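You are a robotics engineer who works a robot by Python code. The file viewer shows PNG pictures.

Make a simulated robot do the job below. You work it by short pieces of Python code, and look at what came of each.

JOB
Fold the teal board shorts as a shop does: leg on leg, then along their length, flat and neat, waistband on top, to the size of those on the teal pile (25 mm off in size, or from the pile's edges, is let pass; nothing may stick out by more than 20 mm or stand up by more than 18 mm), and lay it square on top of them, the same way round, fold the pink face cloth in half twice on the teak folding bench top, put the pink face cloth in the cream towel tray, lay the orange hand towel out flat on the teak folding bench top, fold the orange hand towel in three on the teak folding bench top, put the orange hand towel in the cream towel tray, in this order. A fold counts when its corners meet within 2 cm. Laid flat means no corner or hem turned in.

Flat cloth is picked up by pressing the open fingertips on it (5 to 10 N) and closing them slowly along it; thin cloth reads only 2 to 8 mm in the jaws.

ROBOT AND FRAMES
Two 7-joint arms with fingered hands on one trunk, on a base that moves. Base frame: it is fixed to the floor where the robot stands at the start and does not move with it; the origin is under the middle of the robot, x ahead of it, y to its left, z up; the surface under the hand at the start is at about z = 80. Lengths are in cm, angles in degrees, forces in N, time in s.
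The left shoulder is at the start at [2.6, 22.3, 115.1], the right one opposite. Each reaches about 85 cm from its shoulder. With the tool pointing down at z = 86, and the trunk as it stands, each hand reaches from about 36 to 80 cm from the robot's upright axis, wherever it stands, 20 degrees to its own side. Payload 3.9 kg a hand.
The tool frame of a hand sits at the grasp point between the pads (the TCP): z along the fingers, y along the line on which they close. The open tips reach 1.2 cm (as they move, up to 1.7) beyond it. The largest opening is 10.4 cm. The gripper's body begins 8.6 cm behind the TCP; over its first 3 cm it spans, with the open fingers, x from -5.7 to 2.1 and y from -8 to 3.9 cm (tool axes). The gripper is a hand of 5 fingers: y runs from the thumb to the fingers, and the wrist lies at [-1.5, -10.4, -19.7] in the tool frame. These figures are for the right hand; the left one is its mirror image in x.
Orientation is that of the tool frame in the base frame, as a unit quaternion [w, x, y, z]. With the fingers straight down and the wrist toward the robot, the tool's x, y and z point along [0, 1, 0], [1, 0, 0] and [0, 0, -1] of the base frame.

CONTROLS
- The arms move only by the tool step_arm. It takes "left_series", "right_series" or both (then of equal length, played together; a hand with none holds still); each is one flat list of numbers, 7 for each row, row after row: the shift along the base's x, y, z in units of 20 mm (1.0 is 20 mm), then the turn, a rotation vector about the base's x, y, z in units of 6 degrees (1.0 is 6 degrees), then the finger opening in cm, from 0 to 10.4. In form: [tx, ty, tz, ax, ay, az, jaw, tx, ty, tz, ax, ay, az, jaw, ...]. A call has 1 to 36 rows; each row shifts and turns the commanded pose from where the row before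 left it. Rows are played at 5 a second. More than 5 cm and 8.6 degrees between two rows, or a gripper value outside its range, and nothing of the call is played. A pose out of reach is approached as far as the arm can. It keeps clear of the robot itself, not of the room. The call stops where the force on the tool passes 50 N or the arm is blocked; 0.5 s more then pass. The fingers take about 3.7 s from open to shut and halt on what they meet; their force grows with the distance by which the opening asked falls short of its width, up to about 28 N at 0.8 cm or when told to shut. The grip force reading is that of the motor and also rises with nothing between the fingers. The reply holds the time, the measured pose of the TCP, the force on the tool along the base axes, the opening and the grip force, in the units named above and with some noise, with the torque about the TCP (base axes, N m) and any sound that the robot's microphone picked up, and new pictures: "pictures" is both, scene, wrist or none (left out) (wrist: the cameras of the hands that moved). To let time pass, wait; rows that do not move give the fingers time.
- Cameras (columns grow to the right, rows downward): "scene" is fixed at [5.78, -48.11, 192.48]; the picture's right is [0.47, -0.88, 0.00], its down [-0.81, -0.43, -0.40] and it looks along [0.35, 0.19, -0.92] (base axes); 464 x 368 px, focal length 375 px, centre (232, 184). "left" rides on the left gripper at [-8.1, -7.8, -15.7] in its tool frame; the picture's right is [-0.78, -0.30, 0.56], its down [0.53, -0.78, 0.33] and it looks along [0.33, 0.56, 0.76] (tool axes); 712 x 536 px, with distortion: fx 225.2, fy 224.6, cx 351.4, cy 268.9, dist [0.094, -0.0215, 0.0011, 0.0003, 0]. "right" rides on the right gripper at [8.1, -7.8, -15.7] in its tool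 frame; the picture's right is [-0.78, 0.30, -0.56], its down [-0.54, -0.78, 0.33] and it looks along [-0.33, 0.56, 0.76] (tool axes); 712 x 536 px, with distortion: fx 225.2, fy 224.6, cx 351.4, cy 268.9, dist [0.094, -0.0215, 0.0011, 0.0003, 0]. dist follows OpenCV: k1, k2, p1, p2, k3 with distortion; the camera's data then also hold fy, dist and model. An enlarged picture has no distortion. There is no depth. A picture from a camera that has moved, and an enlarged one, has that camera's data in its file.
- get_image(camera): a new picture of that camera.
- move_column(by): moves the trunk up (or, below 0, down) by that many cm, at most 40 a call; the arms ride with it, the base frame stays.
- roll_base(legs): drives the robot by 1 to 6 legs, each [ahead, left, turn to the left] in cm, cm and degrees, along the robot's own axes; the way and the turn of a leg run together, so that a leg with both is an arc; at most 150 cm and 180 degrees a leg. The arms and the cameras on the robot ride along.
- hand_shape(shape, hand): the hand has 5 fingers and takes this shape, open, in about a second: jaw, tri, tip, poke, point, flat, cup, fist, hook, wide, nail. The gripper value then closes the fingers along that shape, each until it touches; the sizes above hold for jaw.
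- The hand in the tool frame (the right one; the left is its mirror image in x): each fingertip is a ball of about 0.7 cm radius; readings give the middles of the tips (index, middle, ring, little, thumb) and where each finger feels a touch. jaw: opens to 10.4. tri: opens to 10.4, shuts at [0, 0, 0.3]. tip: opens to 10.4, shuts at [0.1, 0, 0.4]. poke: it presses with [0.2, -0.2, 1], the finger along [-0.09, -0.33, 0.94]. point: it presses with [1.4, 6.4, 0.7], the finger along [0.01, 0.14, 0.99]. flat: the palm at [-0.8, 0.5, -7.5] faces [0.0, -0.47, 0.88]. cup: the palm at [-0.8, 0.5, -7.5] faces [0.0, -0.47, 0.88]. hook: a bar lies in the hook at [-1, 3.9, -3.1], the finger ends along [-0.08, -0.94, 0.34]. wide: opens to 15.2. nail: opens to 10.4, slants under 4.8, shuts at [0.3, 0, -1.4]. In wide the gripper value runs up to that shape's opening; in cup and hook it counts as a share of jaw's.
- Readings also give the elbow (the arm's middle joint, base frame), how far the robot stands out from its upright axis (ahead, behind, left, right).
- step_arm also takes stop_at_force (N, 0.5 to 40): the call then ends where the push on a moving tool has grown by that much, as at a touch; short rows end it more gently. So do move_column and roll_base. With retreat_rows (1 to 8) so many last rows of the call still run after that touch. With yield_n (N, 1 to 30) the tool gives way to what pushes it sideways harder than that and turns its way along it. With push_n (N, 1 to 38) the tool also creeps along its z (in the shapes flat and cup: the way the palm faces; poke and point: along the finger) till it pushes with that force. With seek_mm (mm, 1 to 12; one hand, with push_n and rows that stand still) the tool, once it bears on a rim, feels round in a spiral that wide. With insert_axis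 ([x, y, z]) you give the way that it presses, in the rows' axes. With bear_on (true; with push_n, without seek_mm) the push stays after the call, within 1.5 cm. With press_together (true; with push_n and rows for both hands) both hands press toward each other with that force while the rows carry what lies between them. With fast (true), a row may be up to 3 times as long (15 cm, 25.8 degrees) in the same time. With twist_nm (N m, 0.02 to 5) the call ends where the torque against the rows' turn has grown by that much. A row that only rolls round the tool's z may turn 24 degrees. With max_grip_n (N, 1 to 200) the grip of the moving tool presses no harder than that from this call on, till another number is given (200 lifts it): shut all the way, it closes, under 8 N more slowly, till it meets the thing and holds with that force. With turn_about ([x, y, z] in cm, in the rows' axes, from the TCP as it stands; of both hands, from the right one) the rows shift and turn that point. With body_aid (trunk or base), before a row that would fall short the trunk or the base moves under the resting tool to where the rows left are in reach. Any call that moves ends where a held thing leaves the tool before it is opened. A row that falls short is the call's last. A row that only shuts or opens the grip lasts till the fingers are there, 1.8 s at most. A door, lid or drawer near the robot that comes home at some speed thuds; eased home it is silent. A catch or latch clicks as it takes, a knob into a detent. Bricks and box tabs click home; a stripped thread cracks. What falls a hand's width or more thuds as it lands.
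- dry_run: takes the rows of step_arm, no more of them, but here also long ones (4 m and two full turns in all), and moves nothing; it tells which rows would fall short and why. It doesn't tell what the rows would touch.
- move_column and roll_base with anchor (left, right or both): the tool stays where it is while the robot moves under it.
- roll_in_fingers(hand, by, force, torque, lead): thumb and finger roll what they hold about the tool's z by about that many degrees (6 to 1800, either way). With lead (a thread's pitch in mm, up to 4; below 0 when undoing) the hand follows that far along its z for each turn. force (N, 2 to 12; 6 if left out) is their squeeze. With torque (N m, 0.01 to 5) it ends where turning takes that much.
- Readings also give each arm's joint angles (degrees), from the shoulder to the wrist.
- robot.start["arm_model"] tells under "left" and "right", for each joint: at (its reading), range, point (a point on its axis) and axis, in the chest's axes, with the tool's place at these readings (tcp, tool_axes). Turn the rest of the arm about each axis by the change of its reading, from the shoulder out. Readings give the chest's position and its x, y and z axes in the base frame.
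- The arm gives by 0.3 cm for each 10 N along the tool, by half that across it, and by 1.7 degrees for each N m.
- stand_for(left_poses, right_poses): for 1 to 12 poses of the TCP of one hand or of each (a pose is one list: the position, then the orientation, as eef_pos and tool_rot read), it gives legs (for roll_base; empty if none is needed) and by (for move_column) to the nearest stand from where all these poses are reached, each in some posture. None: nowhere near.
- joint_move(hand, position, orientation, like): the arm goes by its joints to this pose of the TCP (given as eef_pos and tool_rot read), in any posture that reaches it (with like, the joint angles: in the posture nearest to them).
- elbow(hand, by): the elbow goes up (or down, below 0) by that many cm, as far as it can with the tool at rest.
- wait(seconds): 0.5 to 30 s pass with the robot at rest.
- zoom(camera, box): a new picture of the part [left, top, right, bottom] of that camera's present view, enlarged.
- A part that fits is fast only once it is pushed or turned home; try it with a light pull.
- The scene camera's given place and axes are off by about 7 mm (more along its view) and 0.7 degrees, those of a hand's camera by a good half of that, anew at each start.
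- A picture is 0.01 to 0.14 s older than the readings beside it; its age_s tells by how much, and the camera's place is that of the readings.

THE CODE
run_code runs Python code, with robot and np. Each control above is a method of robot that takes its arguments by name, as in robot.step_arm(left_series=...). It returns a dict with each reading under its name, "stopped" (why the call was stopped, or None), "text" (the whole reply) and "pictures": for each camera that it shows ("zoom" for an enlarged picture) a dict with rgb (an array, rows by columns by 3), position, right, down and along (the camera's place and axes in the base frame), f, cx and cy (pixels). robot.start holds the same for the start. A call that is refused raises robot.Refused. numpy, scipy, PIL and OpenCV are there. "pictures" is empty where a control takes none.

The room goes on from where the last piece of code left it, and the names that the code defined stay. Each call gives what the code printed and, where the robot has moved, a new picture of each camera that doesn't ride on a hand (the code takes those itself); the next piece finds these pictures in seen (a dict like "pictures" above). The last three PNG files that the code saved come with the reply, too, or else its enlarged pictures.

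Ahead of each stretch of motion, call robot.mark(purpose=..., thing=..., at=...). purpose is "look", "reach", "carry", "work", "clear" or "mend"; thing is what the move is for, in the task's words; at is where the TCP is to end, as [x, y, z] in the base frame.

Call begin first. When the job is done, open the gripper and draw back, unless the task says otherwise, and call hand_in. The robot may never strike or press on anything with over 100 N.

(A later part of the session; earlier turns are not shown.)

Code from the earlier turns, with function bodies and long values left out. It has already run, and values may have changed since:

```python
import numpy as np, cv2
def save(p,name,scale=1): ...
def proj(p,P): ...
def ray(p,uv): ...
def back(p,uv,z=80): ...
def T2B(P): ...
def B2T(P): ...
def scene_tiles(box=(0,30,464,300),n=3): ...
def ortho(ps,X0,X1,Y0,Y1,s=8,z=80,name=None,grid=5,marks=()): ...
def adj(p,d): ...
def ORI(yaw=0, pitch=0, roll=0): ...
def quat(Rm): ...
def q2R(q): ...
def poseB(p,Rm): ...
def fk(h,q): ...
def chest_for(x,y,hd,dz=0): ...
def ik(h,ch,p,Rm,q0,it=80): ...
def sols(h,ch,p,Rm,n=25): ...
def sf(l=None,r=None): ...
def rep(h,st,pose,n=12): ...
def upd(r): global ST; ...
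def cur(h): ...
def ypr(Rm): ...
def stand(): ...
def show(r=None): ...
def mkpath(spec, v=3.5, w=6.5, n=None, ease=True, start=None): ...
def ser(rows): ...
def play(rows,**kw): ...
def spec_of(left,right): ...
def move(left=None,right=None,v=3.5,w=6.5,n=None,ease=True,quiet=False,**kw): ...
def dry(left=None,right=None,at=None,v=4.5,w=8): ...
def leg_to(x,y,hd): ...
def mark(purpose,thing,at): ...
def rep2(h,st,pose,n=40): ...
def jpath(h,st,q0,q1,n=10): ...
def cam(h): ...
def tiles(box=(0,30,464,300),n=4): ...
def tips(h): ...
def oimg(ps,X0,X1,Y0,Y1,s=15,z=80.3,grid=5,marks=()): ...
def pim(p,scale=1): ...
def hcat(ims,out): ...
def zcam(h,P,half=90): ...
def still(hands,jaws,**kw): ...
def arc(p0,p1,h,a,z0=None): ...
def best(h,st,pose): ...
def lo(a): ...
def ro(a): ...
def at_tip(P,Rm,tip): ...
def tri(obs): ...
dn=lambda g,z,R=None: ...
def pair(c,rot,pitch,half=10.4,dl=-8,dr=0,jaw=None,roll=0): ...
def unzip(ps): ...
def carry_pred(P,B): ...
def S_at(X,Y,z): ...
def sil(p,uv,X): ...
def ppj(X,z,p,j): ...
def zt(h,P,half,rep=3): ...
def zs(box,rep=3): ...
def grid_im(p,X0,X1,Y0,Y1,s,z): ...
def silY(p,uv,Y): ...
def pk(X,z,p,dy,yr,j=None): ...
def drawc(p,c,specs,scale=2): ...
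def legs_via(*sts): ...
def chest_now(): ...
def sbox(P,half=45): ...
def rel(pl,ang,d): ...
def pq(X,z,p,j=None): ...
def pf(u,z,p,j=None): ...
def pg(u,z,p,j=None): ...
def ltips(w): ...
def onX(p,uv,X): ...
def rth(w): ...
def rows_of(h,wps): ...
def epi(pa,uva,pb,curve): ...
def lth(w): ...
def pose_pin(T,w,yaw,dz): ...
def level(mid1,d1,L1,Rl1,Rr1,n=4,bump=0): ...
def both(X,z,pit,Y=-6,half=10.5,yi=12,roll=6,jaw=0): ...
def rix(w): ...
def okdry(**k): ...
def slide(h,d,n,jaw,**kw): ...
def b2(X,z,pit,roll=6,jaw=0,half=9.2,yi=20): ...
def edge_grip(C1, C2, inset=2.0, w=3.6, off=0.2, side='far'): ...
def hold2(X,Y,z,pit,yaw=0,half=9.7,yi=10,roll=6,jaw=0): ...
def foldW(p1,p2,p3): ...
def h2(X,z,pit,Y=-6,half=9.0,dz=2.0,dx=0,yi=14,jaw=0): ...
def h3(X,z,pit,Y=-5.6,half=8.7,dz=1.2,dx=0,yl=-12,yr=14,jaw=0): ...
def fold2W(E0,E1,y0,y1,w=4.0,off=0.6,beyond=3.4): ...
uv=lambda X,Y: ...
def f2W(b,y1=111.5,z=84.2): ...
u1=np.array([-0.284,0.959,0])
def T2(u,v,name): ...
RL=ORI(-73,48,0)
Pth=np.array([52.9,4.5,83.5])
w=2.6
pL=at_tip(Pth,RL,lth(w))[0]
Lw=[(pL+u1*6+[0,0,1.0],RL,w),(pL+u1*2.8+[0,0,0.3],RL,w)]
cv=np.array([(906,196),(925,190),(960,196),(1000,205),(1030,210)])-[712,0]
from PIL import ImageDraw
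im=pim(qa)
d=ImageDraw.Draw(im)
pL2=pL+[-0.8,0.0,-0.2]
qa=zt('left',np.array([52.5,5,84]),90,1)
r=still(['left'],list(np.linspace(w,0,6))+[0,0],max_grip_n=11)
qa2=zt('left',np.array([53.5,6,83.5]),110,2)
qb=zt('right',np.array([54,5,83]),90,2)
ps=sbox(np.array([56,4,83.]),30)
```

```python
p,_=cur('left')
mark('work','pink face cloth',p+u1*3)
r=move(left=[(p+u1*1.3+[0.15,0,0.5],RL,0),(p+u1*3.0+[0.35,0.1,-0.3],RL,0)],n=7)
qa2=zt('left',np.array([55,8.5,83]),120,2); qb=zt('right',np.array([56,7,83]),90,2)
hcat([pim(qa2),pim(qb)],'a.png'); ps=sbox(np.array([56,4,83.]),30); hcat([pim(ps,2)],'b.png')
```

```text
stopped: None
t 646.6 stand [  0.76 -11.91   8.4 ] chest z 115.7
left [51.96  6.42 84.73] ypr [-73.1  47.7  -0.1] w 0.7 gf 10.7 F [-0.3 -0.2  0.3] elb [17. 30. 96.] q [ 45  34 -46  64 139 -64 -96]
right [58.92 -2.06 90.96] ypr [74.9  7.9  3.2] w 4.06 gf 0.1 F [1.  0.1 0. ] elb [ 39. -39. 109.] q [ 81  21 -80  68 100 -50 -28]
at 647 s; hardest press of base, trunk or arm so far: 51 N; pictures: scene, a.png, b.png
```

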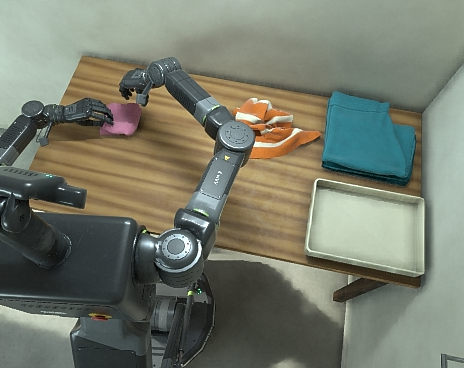

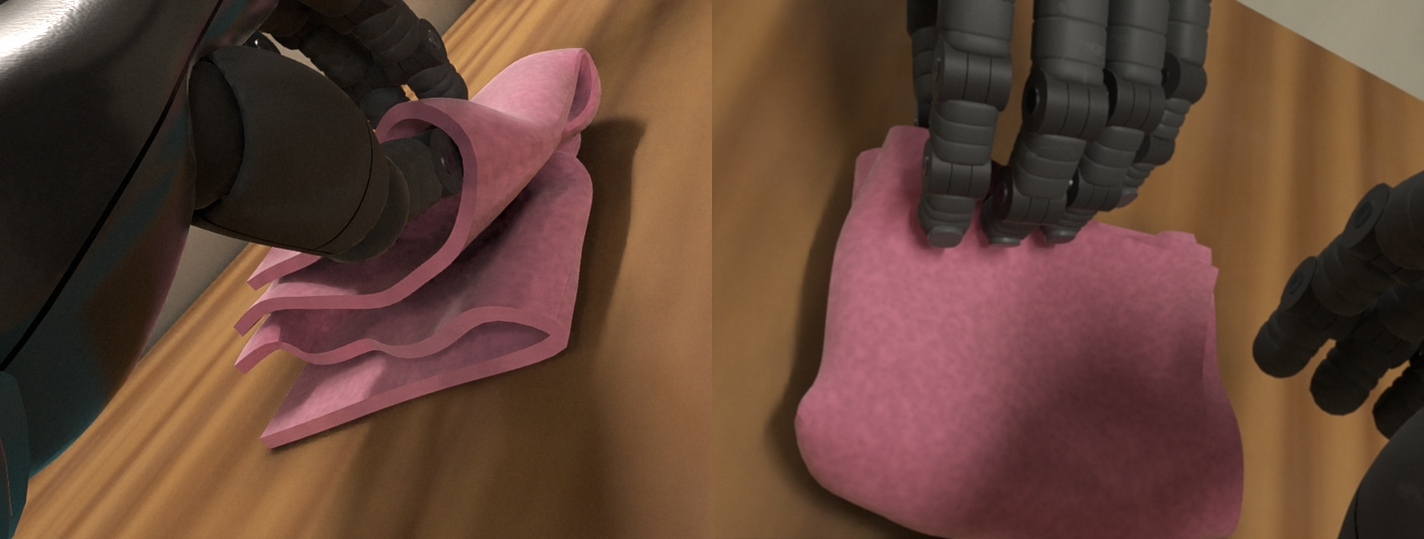

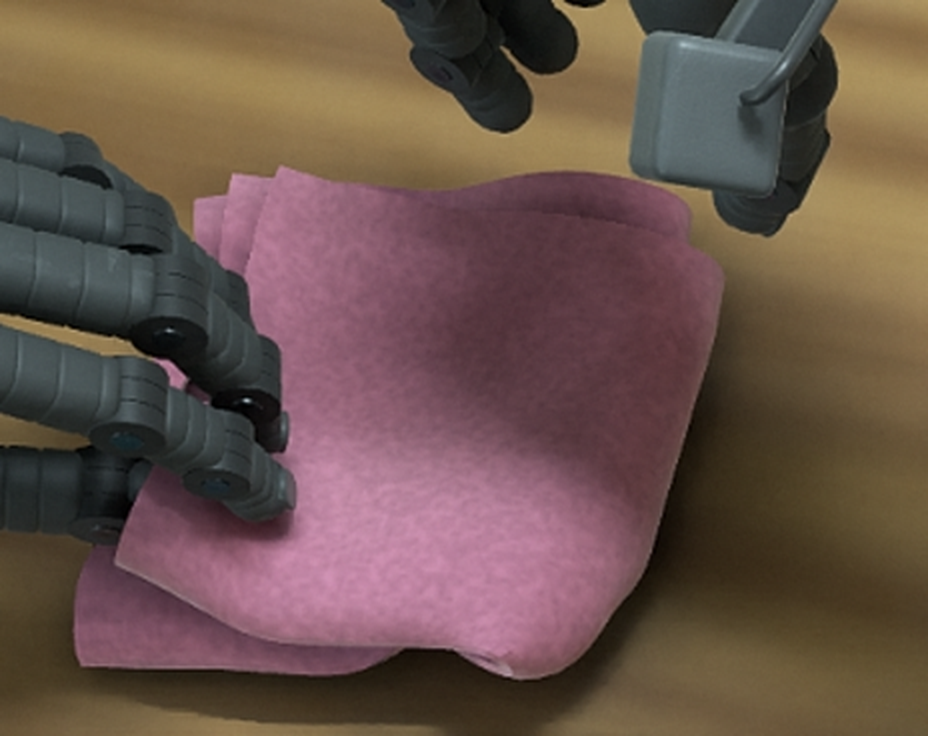

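```python
th=tips('left')[4]; print(th)
w=2.0
a0=at_tip(th+[0.1,-0.1,0.0],RL,lth(w))[0]
a1=at_tip(np.array([54.5,6.3,84.2]),RL,lth(w))[0]
a2=at_tip(np.array([57.5,5.9,84.4]),RL,lth(w))[0]
if okdry(left=[(a0,RL,w),(a1,RL,w),(a2,RL,w),(a2+u1*5,RL,w)]):
    mark('work','pink face cloth',a2)
    r=move(left=[(a0,RL,w)],n=4,ease=False,quiet=True)
    r=move(left=[(a1,RL,w),(a2,RL,w)],v=0.9)
qa2=zt('left',np.array([56,7.5,83]),130,2); qb=zt('right',np.array([56,7,83]),90,2)
hcat([pim(qa2),pim(qb)],'a.png'); ps=sbox(np.array([56,4,83.]),30); hcat([pim(ps,2)],'b.png')
```

```text
[51.77  6.66 84.28]
stopped: None
t 650.2 stand [  0.76 -11.91   8.4 ] chest z 115.7
left [57.8   4.95 85.97] ypr [-73.   48.1  -0.1] w 1.86 gf 0.1 F [-0.3 -0.   0.1] elb [23. 26. 97.] q [ 54  24 -46  45 136 -70 -98]
right [58.93 -2.1  90.96] ypr [74.9  7.9  3.2] w 4.06 gf 0.0 F [ 1.   0.2 -0.2] elb [ 39. -39. 109.] q [ 81  21 -80  68 100 -50 -28]
at 650 s; hardest press of base, trunk or arm so far: 51 N; pictures: scene, a.png, b.png
```

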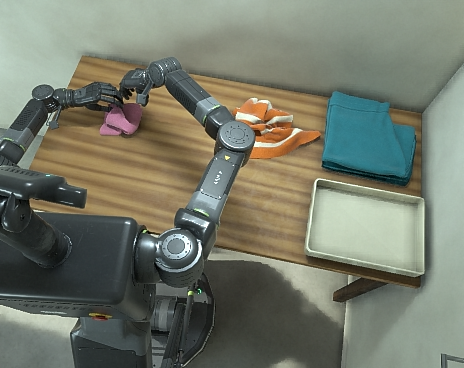

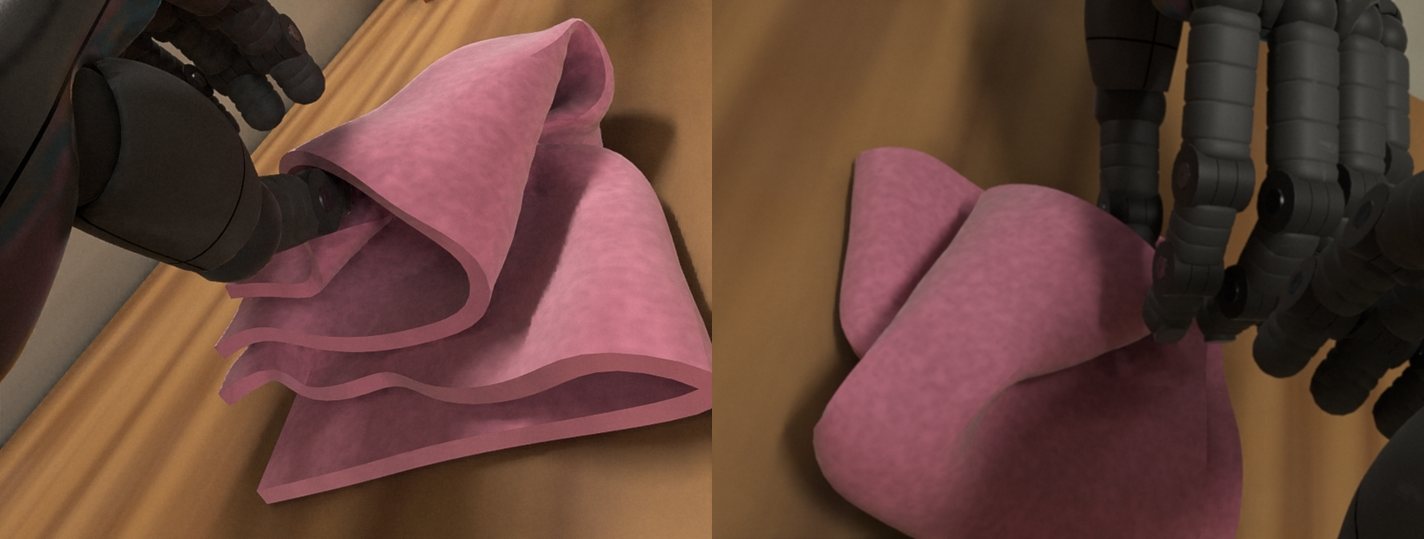

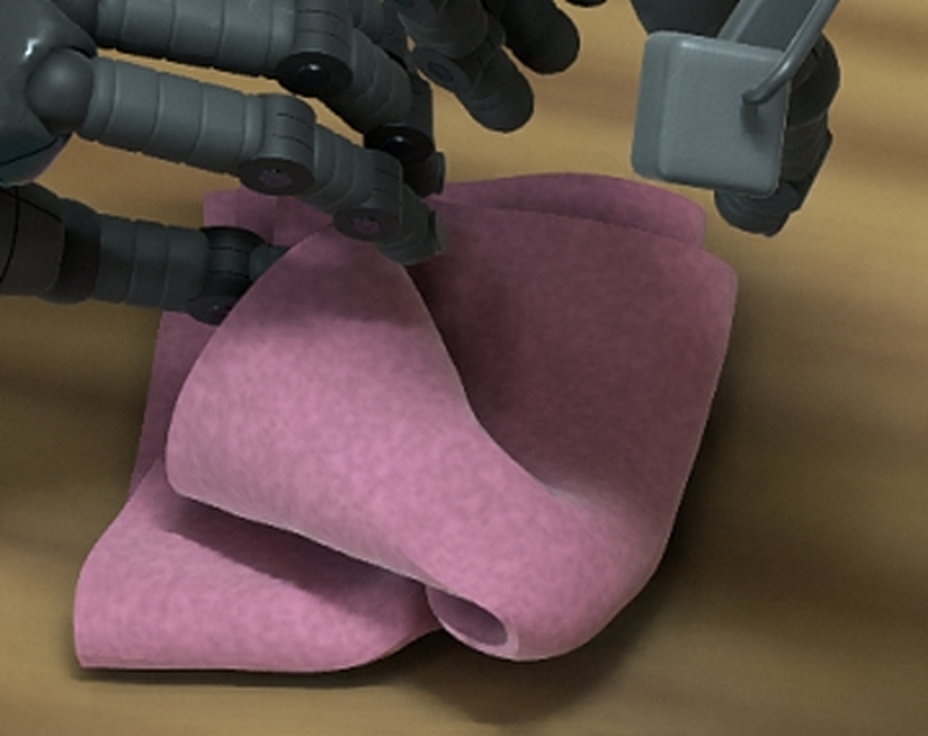

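```python
b0=at_tip(np.array([51.3,6.8,83.9]),RL,lth(2.4))[0]
mark('mend','pink face cloth',b0)
r=move(left=[(a1,RL,2.2),(b0,RL,2.4)],v=1.0,quiet=True)
qa1=zt('left',np.array([54,8,83]),120,1)
r=move(left=[(b0+u1*1.5+[0,0,-0.4],RL,2.6),(b0+u1*4+[0,0,-0.2],RL,2.6),(np.array([54.5,15,86]),ORI(-62,42,0),2.6)],v=1.5)
qa=zt('left',np.array([55,8,82.5]),85,3); qb=zt('right',np.array([56,5,83]),90,2)
hcat([pim(qa1),pim(qa)],'a.png'); ps=sbox(np.array([56,4,83.]),30); hcat([pim(ps,2),pim(qb)],'b.png')
```

```text
stopped: None
t 654.6 stand [  0.76 -11.91   8.4 ] chest z 115.69
left [54.45 15.04 86.  ] ypr [-62.1  42.2  -0. ] w 2.5 gf 0.1 F [-0.4  0.   0.2] elb [16. 33. 98.] q [ 46  41 -44  64 137 -60 -90]
right [58.91 -2.03 90.96] ypr [74.9  7.9  3.2] w 4.06 gf 0.0 F [ 0.9  0.2 -0.3] elb [ 39. -39. 109.] q [ 81  21 -80  68 100 -50 -28]
at 655 s; hardest press of base, trunk or arm so far: 51 N; pictures: scene, a.png, b.png
```

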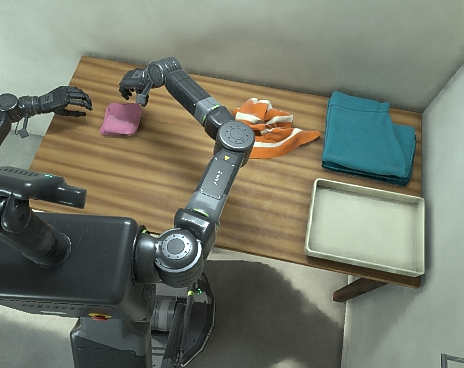

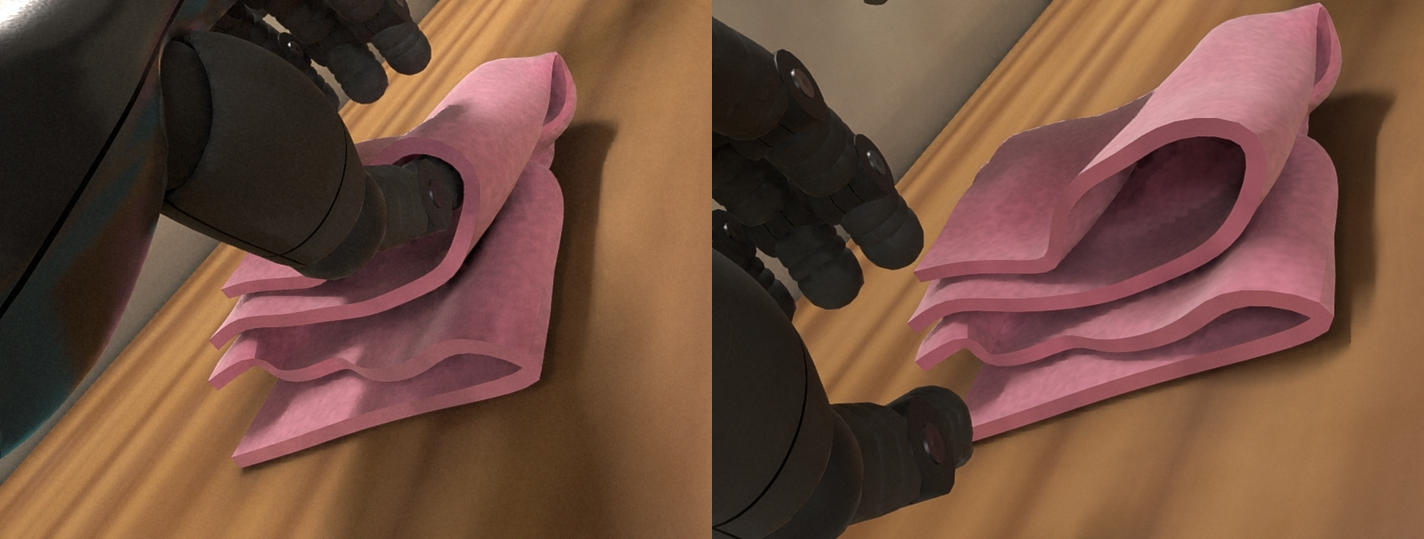

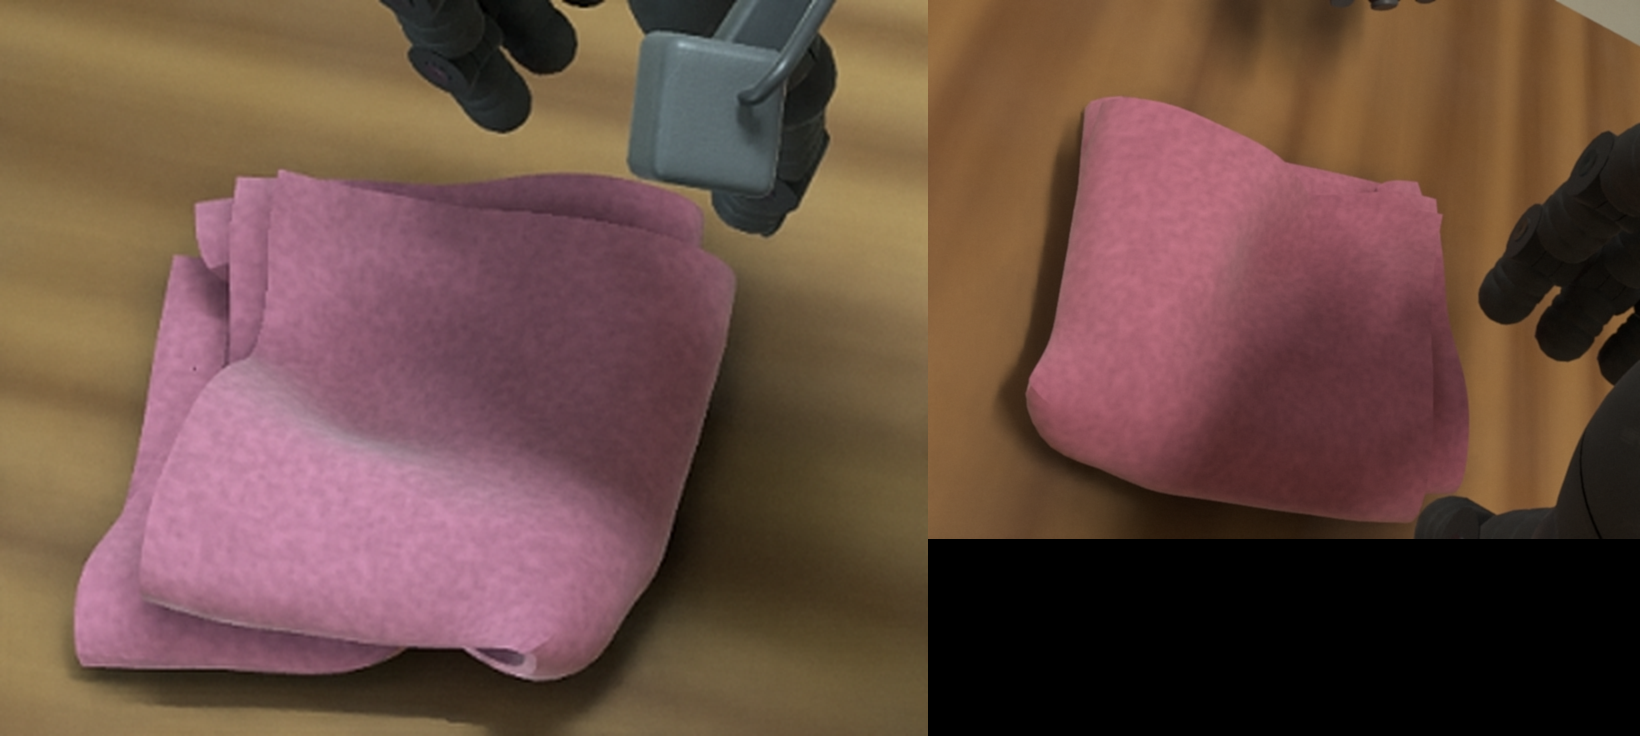

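```python
P,e=tri([(qa1,(232,458)),(ps,(174/2,255/2))]); print('A left',P,e)
C=[T2((916-712,359),(195,202),'B left'),T2((908-712,323),(237,178),'B right'),T2((915-712,273),(279,170),'A right')]
S1=T2((1333-712,318),(80,666),'spine bottom'); S2=T2((1262-712,160),(142,598),'spine top')
for n_,u,v in [('BL',(916-712,359),(1417-928,182)),('BR',(908-712,323),(1434-928,198)),('AR',(915-712,273),(1441-928,214))]:
    print(n_,tri([(qa,u),(qb,v)]))
```

```text
A left [60.14 11.16 80.55] [6.4, 4.2]
B left [60.32 10.1  82.58] [7.8, 5.0]
B right [60.8   9.09 83.18] [6.5, 4.3]
A right [60.67  7.8  84.  ] [6.8, 4.7]
spine bottom [49.2   9.58 80.69] [9.9, 4.0]
spine top [49.69  7.37 83.52] [8.5, 3.9]
BL (array([60.21, 10.3 , 82.77]), [13.0, 10.1])
BR (array([60.64,  9.35, 83.4 ]), [12.0, 9.9])
AR (array([60.5 ,  8.08, 84.22]), [12.2, 10.8])
at 655 s; hardest press of base, trunk or arm so far: 51 N; pictures: none, as the robot has not moved
```

```python
qa=zt('left',np.array([55.5,8.5,82]),55,4); hcat([pim(qa,1.6)],'a.png')
ps=sbox(np.array([55,7,82.]),20); hcat([pim(ps,2)],'b.png')
```

```text
at 655 s; hardest press of base, trunk or arm so far: 51 N; pictures: a.png, b.png
```

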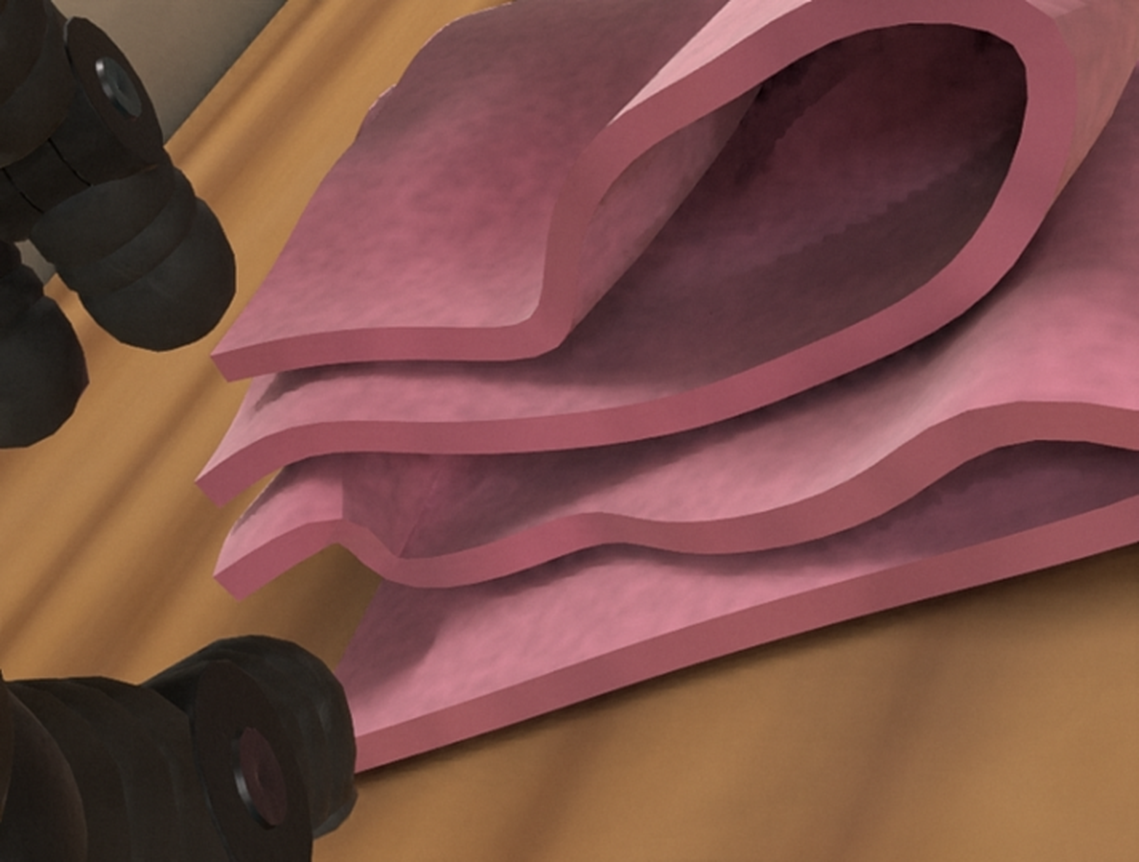

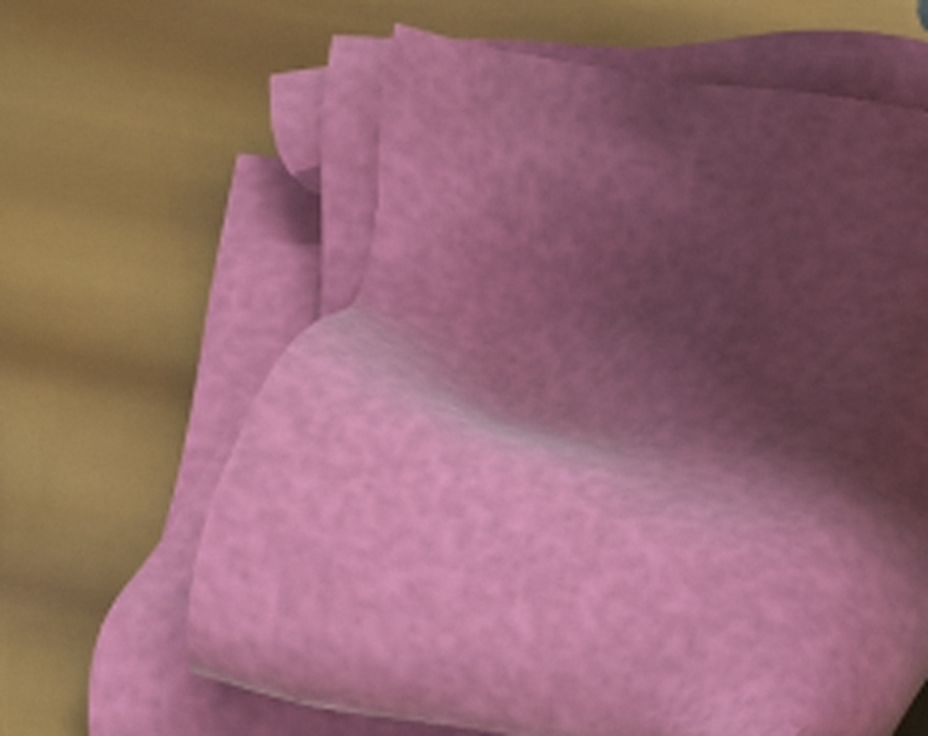

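```python
cB=np.array([(332,36),(323,100),(321,200),(321,320)])/2
for u in [(270,437),(330,421),(420,422),(500,420),(600,410)]:
    print('Btop',u,epi(qa,np.array(u)/1.6,ps,cB))
cA=np.array([(395,24),(381,130),(376,230),(358,305)])/2
for u in [(350,330),(450,327),(520,322)]:
    print('Atop',u,epi(qa,np.array(u)/1.6,ps,cA))
print('BL ridge',tri([(qa,np.array((338,520))/1.6),(qa1,(250,358))]))
print('BL valley',tri([(qa,np.array((415,562))/1.6),(qa1,(285,371))]))
print('BL bump',tri([(qa,np.array((595,513))/1.6),(qa1,(345,358))]))
for u in [(415,562),(595,513),(730,520)]:
    print(u,[B2T(back(qa,np.array(u)/1.6,z)[0]).round(1) for z in (81,81.5,82)])
```

```text
Btop (270, 437) (array([59.37,  8.81, 83.24]), [0.9, 0.4], array([161.,  63.]))
Btop (330, 421) (array([58.59,  8.61, 83.08]), [0.4, 0.4], array([161.,  89.]))
Btop (420, 422) (array([57.64,  8.42, 82.63]), [0.2, 0.3], array([160., 125.]))
Btop (500, 420) (array([56.79,  8.25, 82.26]), [0.8, 0.6], array([160., 157.]))
Btop (600, 410) (array([56.26,  8.  , 82.09]), [27.9, 16.1], array([160., 160.]))
Atop (350, 330) (array([58.51,  7.54, 83.55]), [0.6, 0.5], array([189.,  89.]))
Atop (450, 327) (array([57.36,  7.41, 83.12]), [0.7, 0.3], array([185., 129.]))
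Atop (520, 322) (array([56.58,  7.37, 82.91]), [4.7, 2.6], array([179., 152.]))
BL ridge (array([58.55,  9.48, 82.38]), [1.9, 1.1])
BL valley (array([58.78,  8.78, 81.11]), [0.7, 0.4])
BL bump (array([56.41,  8.37, 80.86]), [1.8, 1.1])
(415, 562) [array([58.9,  8.6, 81. ]), array([58.1,  9.4, 81.5]), array([57.3, 10.1, 82. ])]
(595, 513) [array([56.3,  8.5, 81. ]), array([55.5,  9.3, 81.5]), array([54.8, 10. , 82. ])]
(730, 520) [array([54.2,  9.2, 81. ]), array([53.6,  9.9, 81.5]), array([52.9, 10.6, 82. ])]
at 655 s; hardest press of base, trunk or arm so far: 51 N; pictures: none, as the robot has not moved
```

```python
RL=ORI(-76,43,0); w=3.2
pre=at_tip(np.array([57.1,10.3,81.85]),RL,lth(w))[0]; ins=at_tip(np.array([57.5,7.0,81.75]),RL,lth(w))[0]
Lw=[(pre+[-0.4,2.2,1.0],RL,w),(pre,RL,w)]
if okdry(left=Lw+[(ins,RL,w),(ins+[0,3,3],RL,0)]):
    mark('mend','pink face cloth',ins)
    r=move(left=Lw,v=1.6,w=5)
th=tips('left')[4]; print(tips('left').round(2))
qa=zt('left',np.array([57.5,8.5,82]),75,3); qb=zt('right',np.array([57,8,82]),70,2)
im=pim(qa); d=ImageDraw.Draw(im)
for P in [th,np.array([57.3,8.5,81.8]),np.array([57.5,7,81.75])]:
    u=proj(qa,T2B(P)); r_=abs(proj(qa,T2B(P+[0,0,0.7]))-u).max(); d.ellipse([u[0]-r_,u[1]-r_,u[0]+r_,u[1]+r_],outline='yellow')
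ps=sbox(np.array([55,7,82.]),20)
hcat([im,pim(qb)],'a.png'); hcat([pim(ps,2)],'b.png'); print(proj(ps,T2B(th))*2)
```

```text
stopped: None
t 656.5 stand [  0.76 -11.91   8.4 ] chest z 115.69
left [57.51  8.71 83.64] ypr [-75.7  42.8  -0.5] w 3.07 gf 0.0 F [-0.1  0.2  0.1] elb [25. 25. 99.] q [  59   22  -48   32  132  -80 -101]
right [58.95 -2.09 90.96] ypr [74.9  7.9  3.2] w 4.06 gf 0.1 F [ 1.1 -0.1 -0.2] elb [ 39. -39. 109.] q [ 81  21 -80  68 100 -50 -28]
[[57.49  6.58 84.94]
 [59.04  7.06 84.89]
 [60.67  7.72 85.21]
 [61.97  8.76 86.16]
 [57.22 10.25 81.78]]
[212.89 284.33]
at 657 s; hardest press of base, trunk or arm so far: 51 N; pictures: scene, a.png, b.png
```

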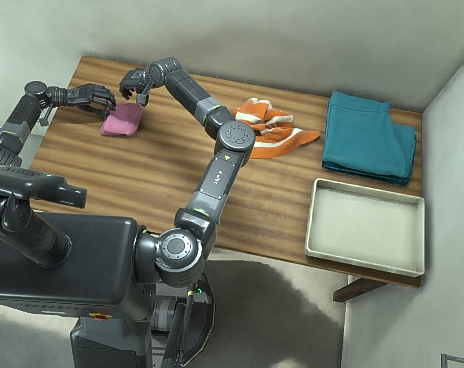

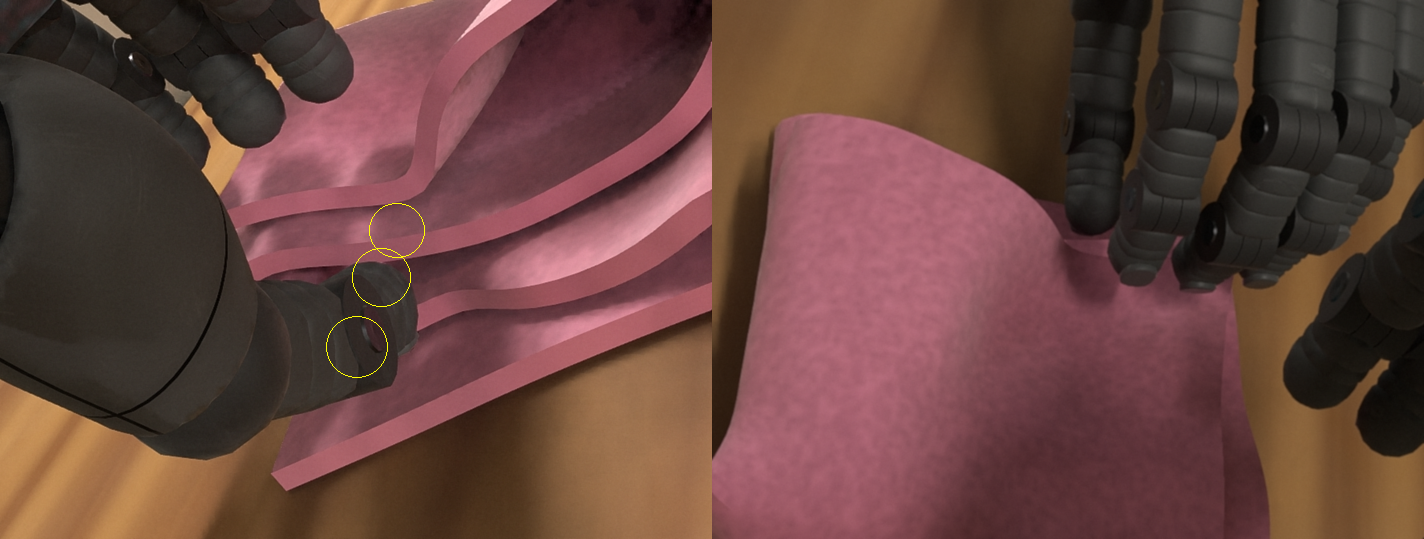

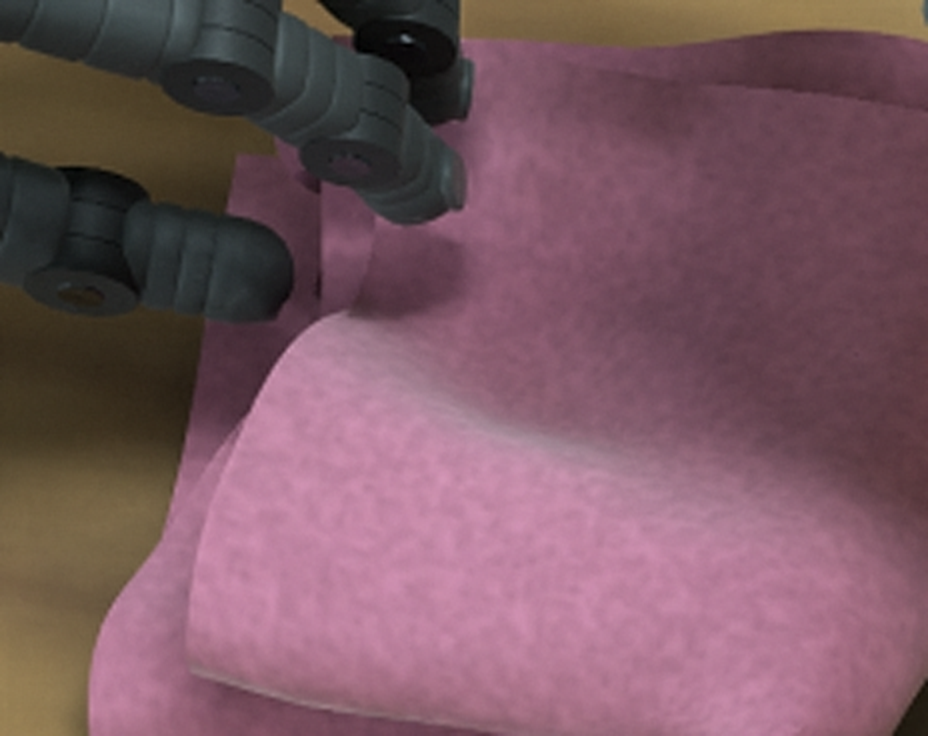

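```python
print(tri([(qa,(383,297)),(ps,(243/2,270/2))]),tri([(qa,(383,297)),(qb,(1092-712,208))]),th)
cB=np.array([(322,180),(321,250),(321,320)])/2
for u in [(300,249),(350,243),(400,237),(450,226)]:
    print('Btop',u,epi(qa,np.array(u),ps,cB))
```

```text
(array([57.01,  9.52, 82.16]), [17.7, 10.0]) (array([57.02,  9.73, 82.32]), [27.5, 17.3]) [57.22 10.25 81.78]
Btop (300, 249) (array([58.32,  8.54, 82.97]), [0.1, 0.3], array([161.,  99.]))
Btop (350, 243) (array([57.47,  8.37, 82.6 ]), [0.1, 0.2], array([160., 131.]))
Btop (400, 237) (array([56.66,  8.2 , 82.25]), [1.1, 0.4], array([160., 160.]))
Btop (450, 226) (array([56.21,  8.01, 82.17]), [26.2, 15.4], array([160., 160.]))
at 657 s; hardest press of base, trunk or arm so far: 51 N; pictures: none, as the robot has not moved
```

```python
T_=tips('left')
ims=[]
for p_,sc in [(qa,1),(qb,1),(ps,1.5)]:
    im=pim(p_,sc); d=ImageDraw.Draw(im)
    for P in T_:
        u=proj(p_,T2B(P))*sc; r_=0.7*p_['f']*sc/np.dot(T2B(P)-p_['position'],p_['along']); d.ellipse([u[0]-r_,u[1]-r_,u[0]+r_,u[1]+r_],outline='yellow')
    ims.append(im)
hcat(ims,'a.png')
```

```text
at 657 s; hardest press of base, trunk or arm so far: 51 N; pictures: none, as the robot has not moved
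```

```python
hcat(ims,'ov.png'); import os; print(os.getcwd())
```

```text
/workdir/runs/start0
at 657 s; hardest press of base, trunk or arm so far: 51 N; pictures: none, as the robot has not moved
```

```python
hcat(ims[:2],'a.png'); hcat(ims[2:],'b.png')
```

```text
at 657 s; hardest press of base, trunk or arm so far: 51 N; pictures: a.png, b.png
```

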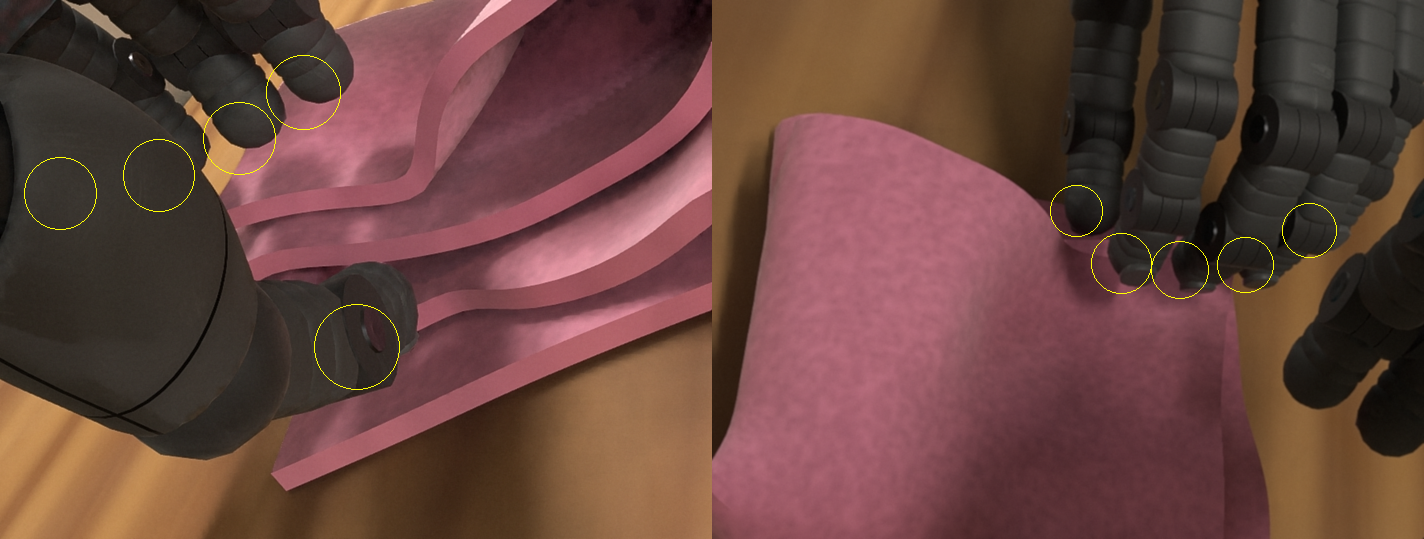

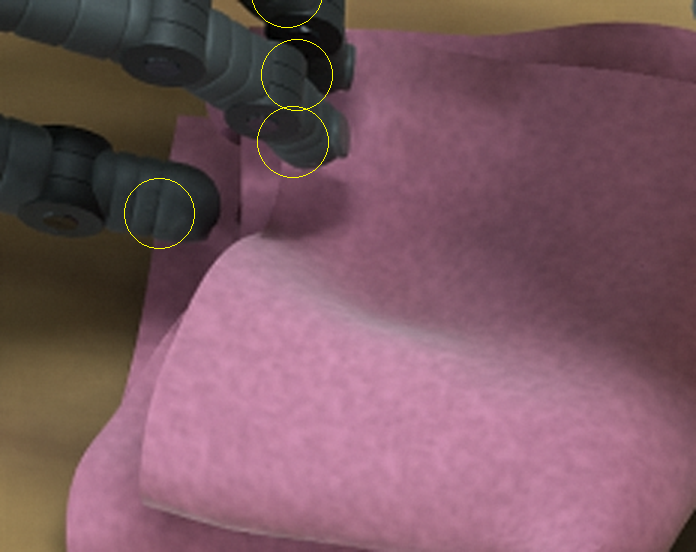

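```python
p,_=cur('left')
r=move(left=[(p+[0.45,-0.3,-0.28],RL,w),(p+[0.5,-2.8,-0.28],RL,w)],n=8)
qa=zt('left',np.array([57.5,7.5,82]),95,2); ps=sbox(np.array([55,6,82.]),24)
hcat([pim(qa),pim(ps,1.5)],'a.png')
```

```text
stopped: None
t 658.6 stand [  0.76 -11.91   8.4 ] chest z 115.62
left [58.02  6.01 83.39] ypr [-76.2  43.    0.2] w 3.1 gf 0.0 F [-0.1  0.2 -0.1] elb [25. 24. 99.] q [  59   21  -51   35  135  -76 -101]
right [58.94 -2.09 90.97] ypr [74.9  7.9  3.2] w 4.06 gf 0.1 F [ 0.8  0.2 -0.2] elb [ 39. -39. 109.] q [ 81  21 -80  68 100 -50 -28]
at 659 s; hardest press of base, trunk or arm so far: 51 N; pictures: scene, a.png
```

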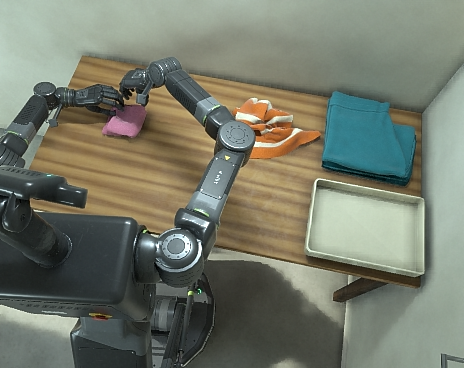

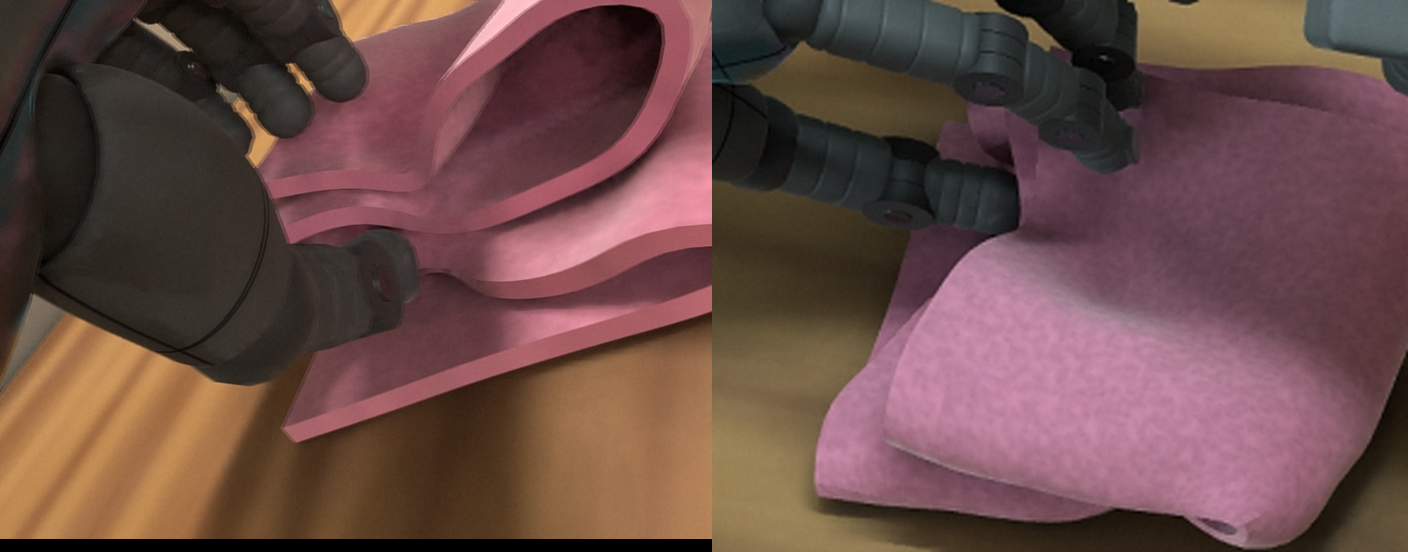

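```python
p,_=cur('left')
r=move(left=[(p+[0,0.5,0.25],RL,w),(p+[0,0.6,0.6],RL,w)],n=3,ease=False)
qa=zt('left',np.array([57.5,7.5,82]),80,2); ps=sbox(np.array([55,6,82.]),24)
hcat([pim(qa),pim(ps,1.5)],'a.png'); print(tips('left')[4])
```

```text
stopped: None
t 659.7 stand [  0.76 -11.91   8.4 ] chest z 115.62
left [58.07  6.59 84.05] ypr [-76.2  43.    0.2] w 3.1 gf 0.0 F [0.2 0.1 0.3] elb [25. 25. 99.] q [  59   22  -50   35  134  -76 -100]
right [58.94 -2.09 90.95] ypr [74.9  7.9  3.2] w 4.06 gf 0.1 F [ 1.  -0.1 -0.5] elb [ 39. -39. 109.] q [ 81  21 -80  68 100 -50 -28]
[57.8   8.13 82.19]
at 660 s; hardest press of base, trunk or arm so far: 51 N; pictures: scene, a.png
```

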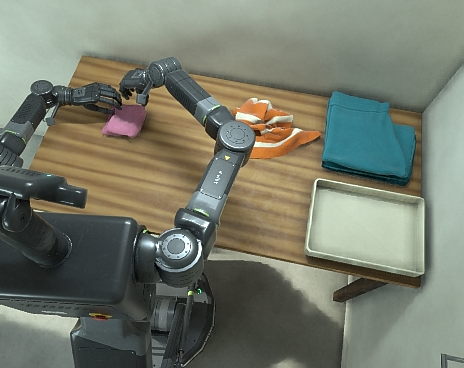

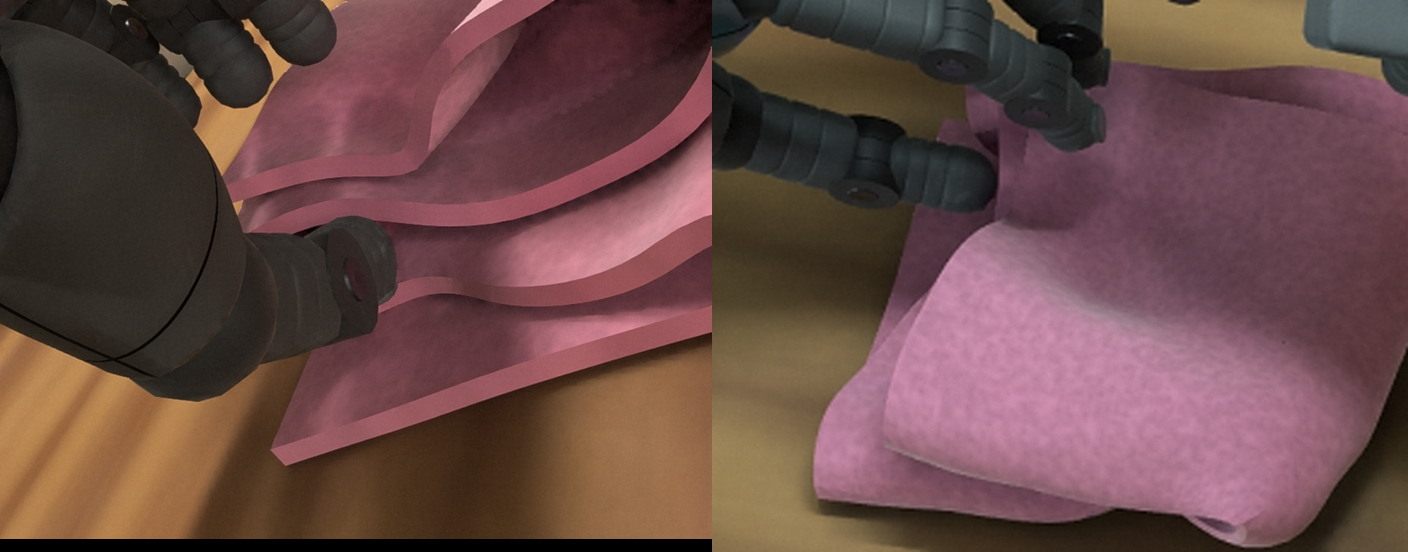

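```python
th=tips('left')[4].copy()
RL=ORI(-83,23,0)
q0=at_tip(th+[0,0.15,-0.1],RL,lth(3.5))[0]
q1=at_tip(th+[0,-0.35,-0.32],RL,lth(3.1))[0]
q2=at_tip(th+[0,-0.75,0.3],RL,lth(2.7))[0]
if okdry(left=[(q0,RL,3.5),(q1,RL,3.1),(q2,RL,2.7)]):
    r=move(left=[(q0,RL,3.5)],w=4.5,quiet=True)
    qa0=zt('left',np.array([57.5,7,82]),80,2); ps0=sbox(np.array([55,6,82.]),24)
    hcat([pim(qa0),pim(ps0,1.5)],'a.png'); print(tips('left').round(2))
```

```text
[[57.76  3.61 83.91]
 [59.48  3.73 83.93]
 [61.2   4.08 84.28]
 [62.6   4.62 85.47]
 [57.82  8.22 82.03]]
at 662 s; hardest press of base, trunk or arm so far: 51 N; pictures: scene, a.png
```

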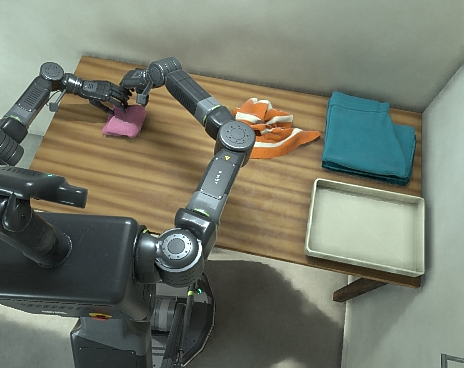

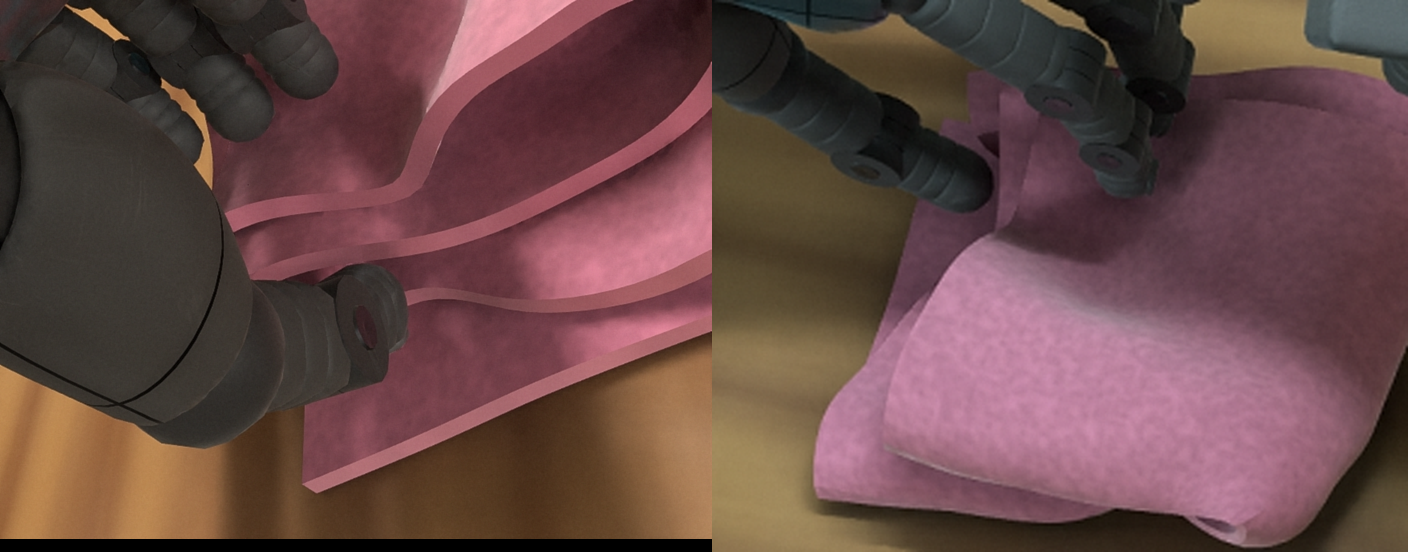

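```python
th=tips('left')[4].copy()
R1=ORI(-83,30,0); R2=ORI(-83,22,0)
qA=at_tip(th+[0,-0.1,-0.4],R1,lth(3.5))[0]
qB=at_tip(th+[0,-0.65,-0.38],R1,lth(3.1))[0]
qC=at_tip(th+[0,-1.1,0.4],R2,lth(2.5))[0]
r=move(left=[(qA,R1,3.5),(qB,R1,3.1)],n=5,ease=False,quiet=True)
qa0=zt('left',np.array([57.5,7,82]),70,1)
r=move(left=[(qC,R2,2.5)],n=4,ease=False)
qa=zt('left',np.array([57.5,7,82.5]),70,2); ps=sbox(np.array([56,6,82.]),20)
hcat([pim(qa0),pim(qa)],'a.png');hcat([pim(ps,2)],'b.png'); print(tips('left').round(2))
```

```text
stopped: None
t 664.6 stand [  0.76 -11.91   8.4 ] chest z 115.67
left [58.02  5.25 83.54] ypr [-82.6  22.2  -0.2] w 2.46 gf 0.1 F [ 0.2 -0.1  0.2] elb [ 27.  24. 103.] q [ 68  21 -63  40 122 -74 -89]
right [58.93 -2.11 90.95] ypr [74.9  7.9  3.2] w 4.06 gf 0.1 F [ 1.1  0.2 -0.7] elb [ 39. -39. 109.] q [ 81  21 -80  68 100 -50 -28]
[[57.58  3.12 83.98]
 [59.36  3.51 83.94]
 [61.03  3.61 84.28]
 [62.48  4.17 85.45]
 [57.83  6.93 82.54]]
at 665 s; hardest press of base, trunk or arm so far: 51 N; pictures: scene, a.png, b.png
```

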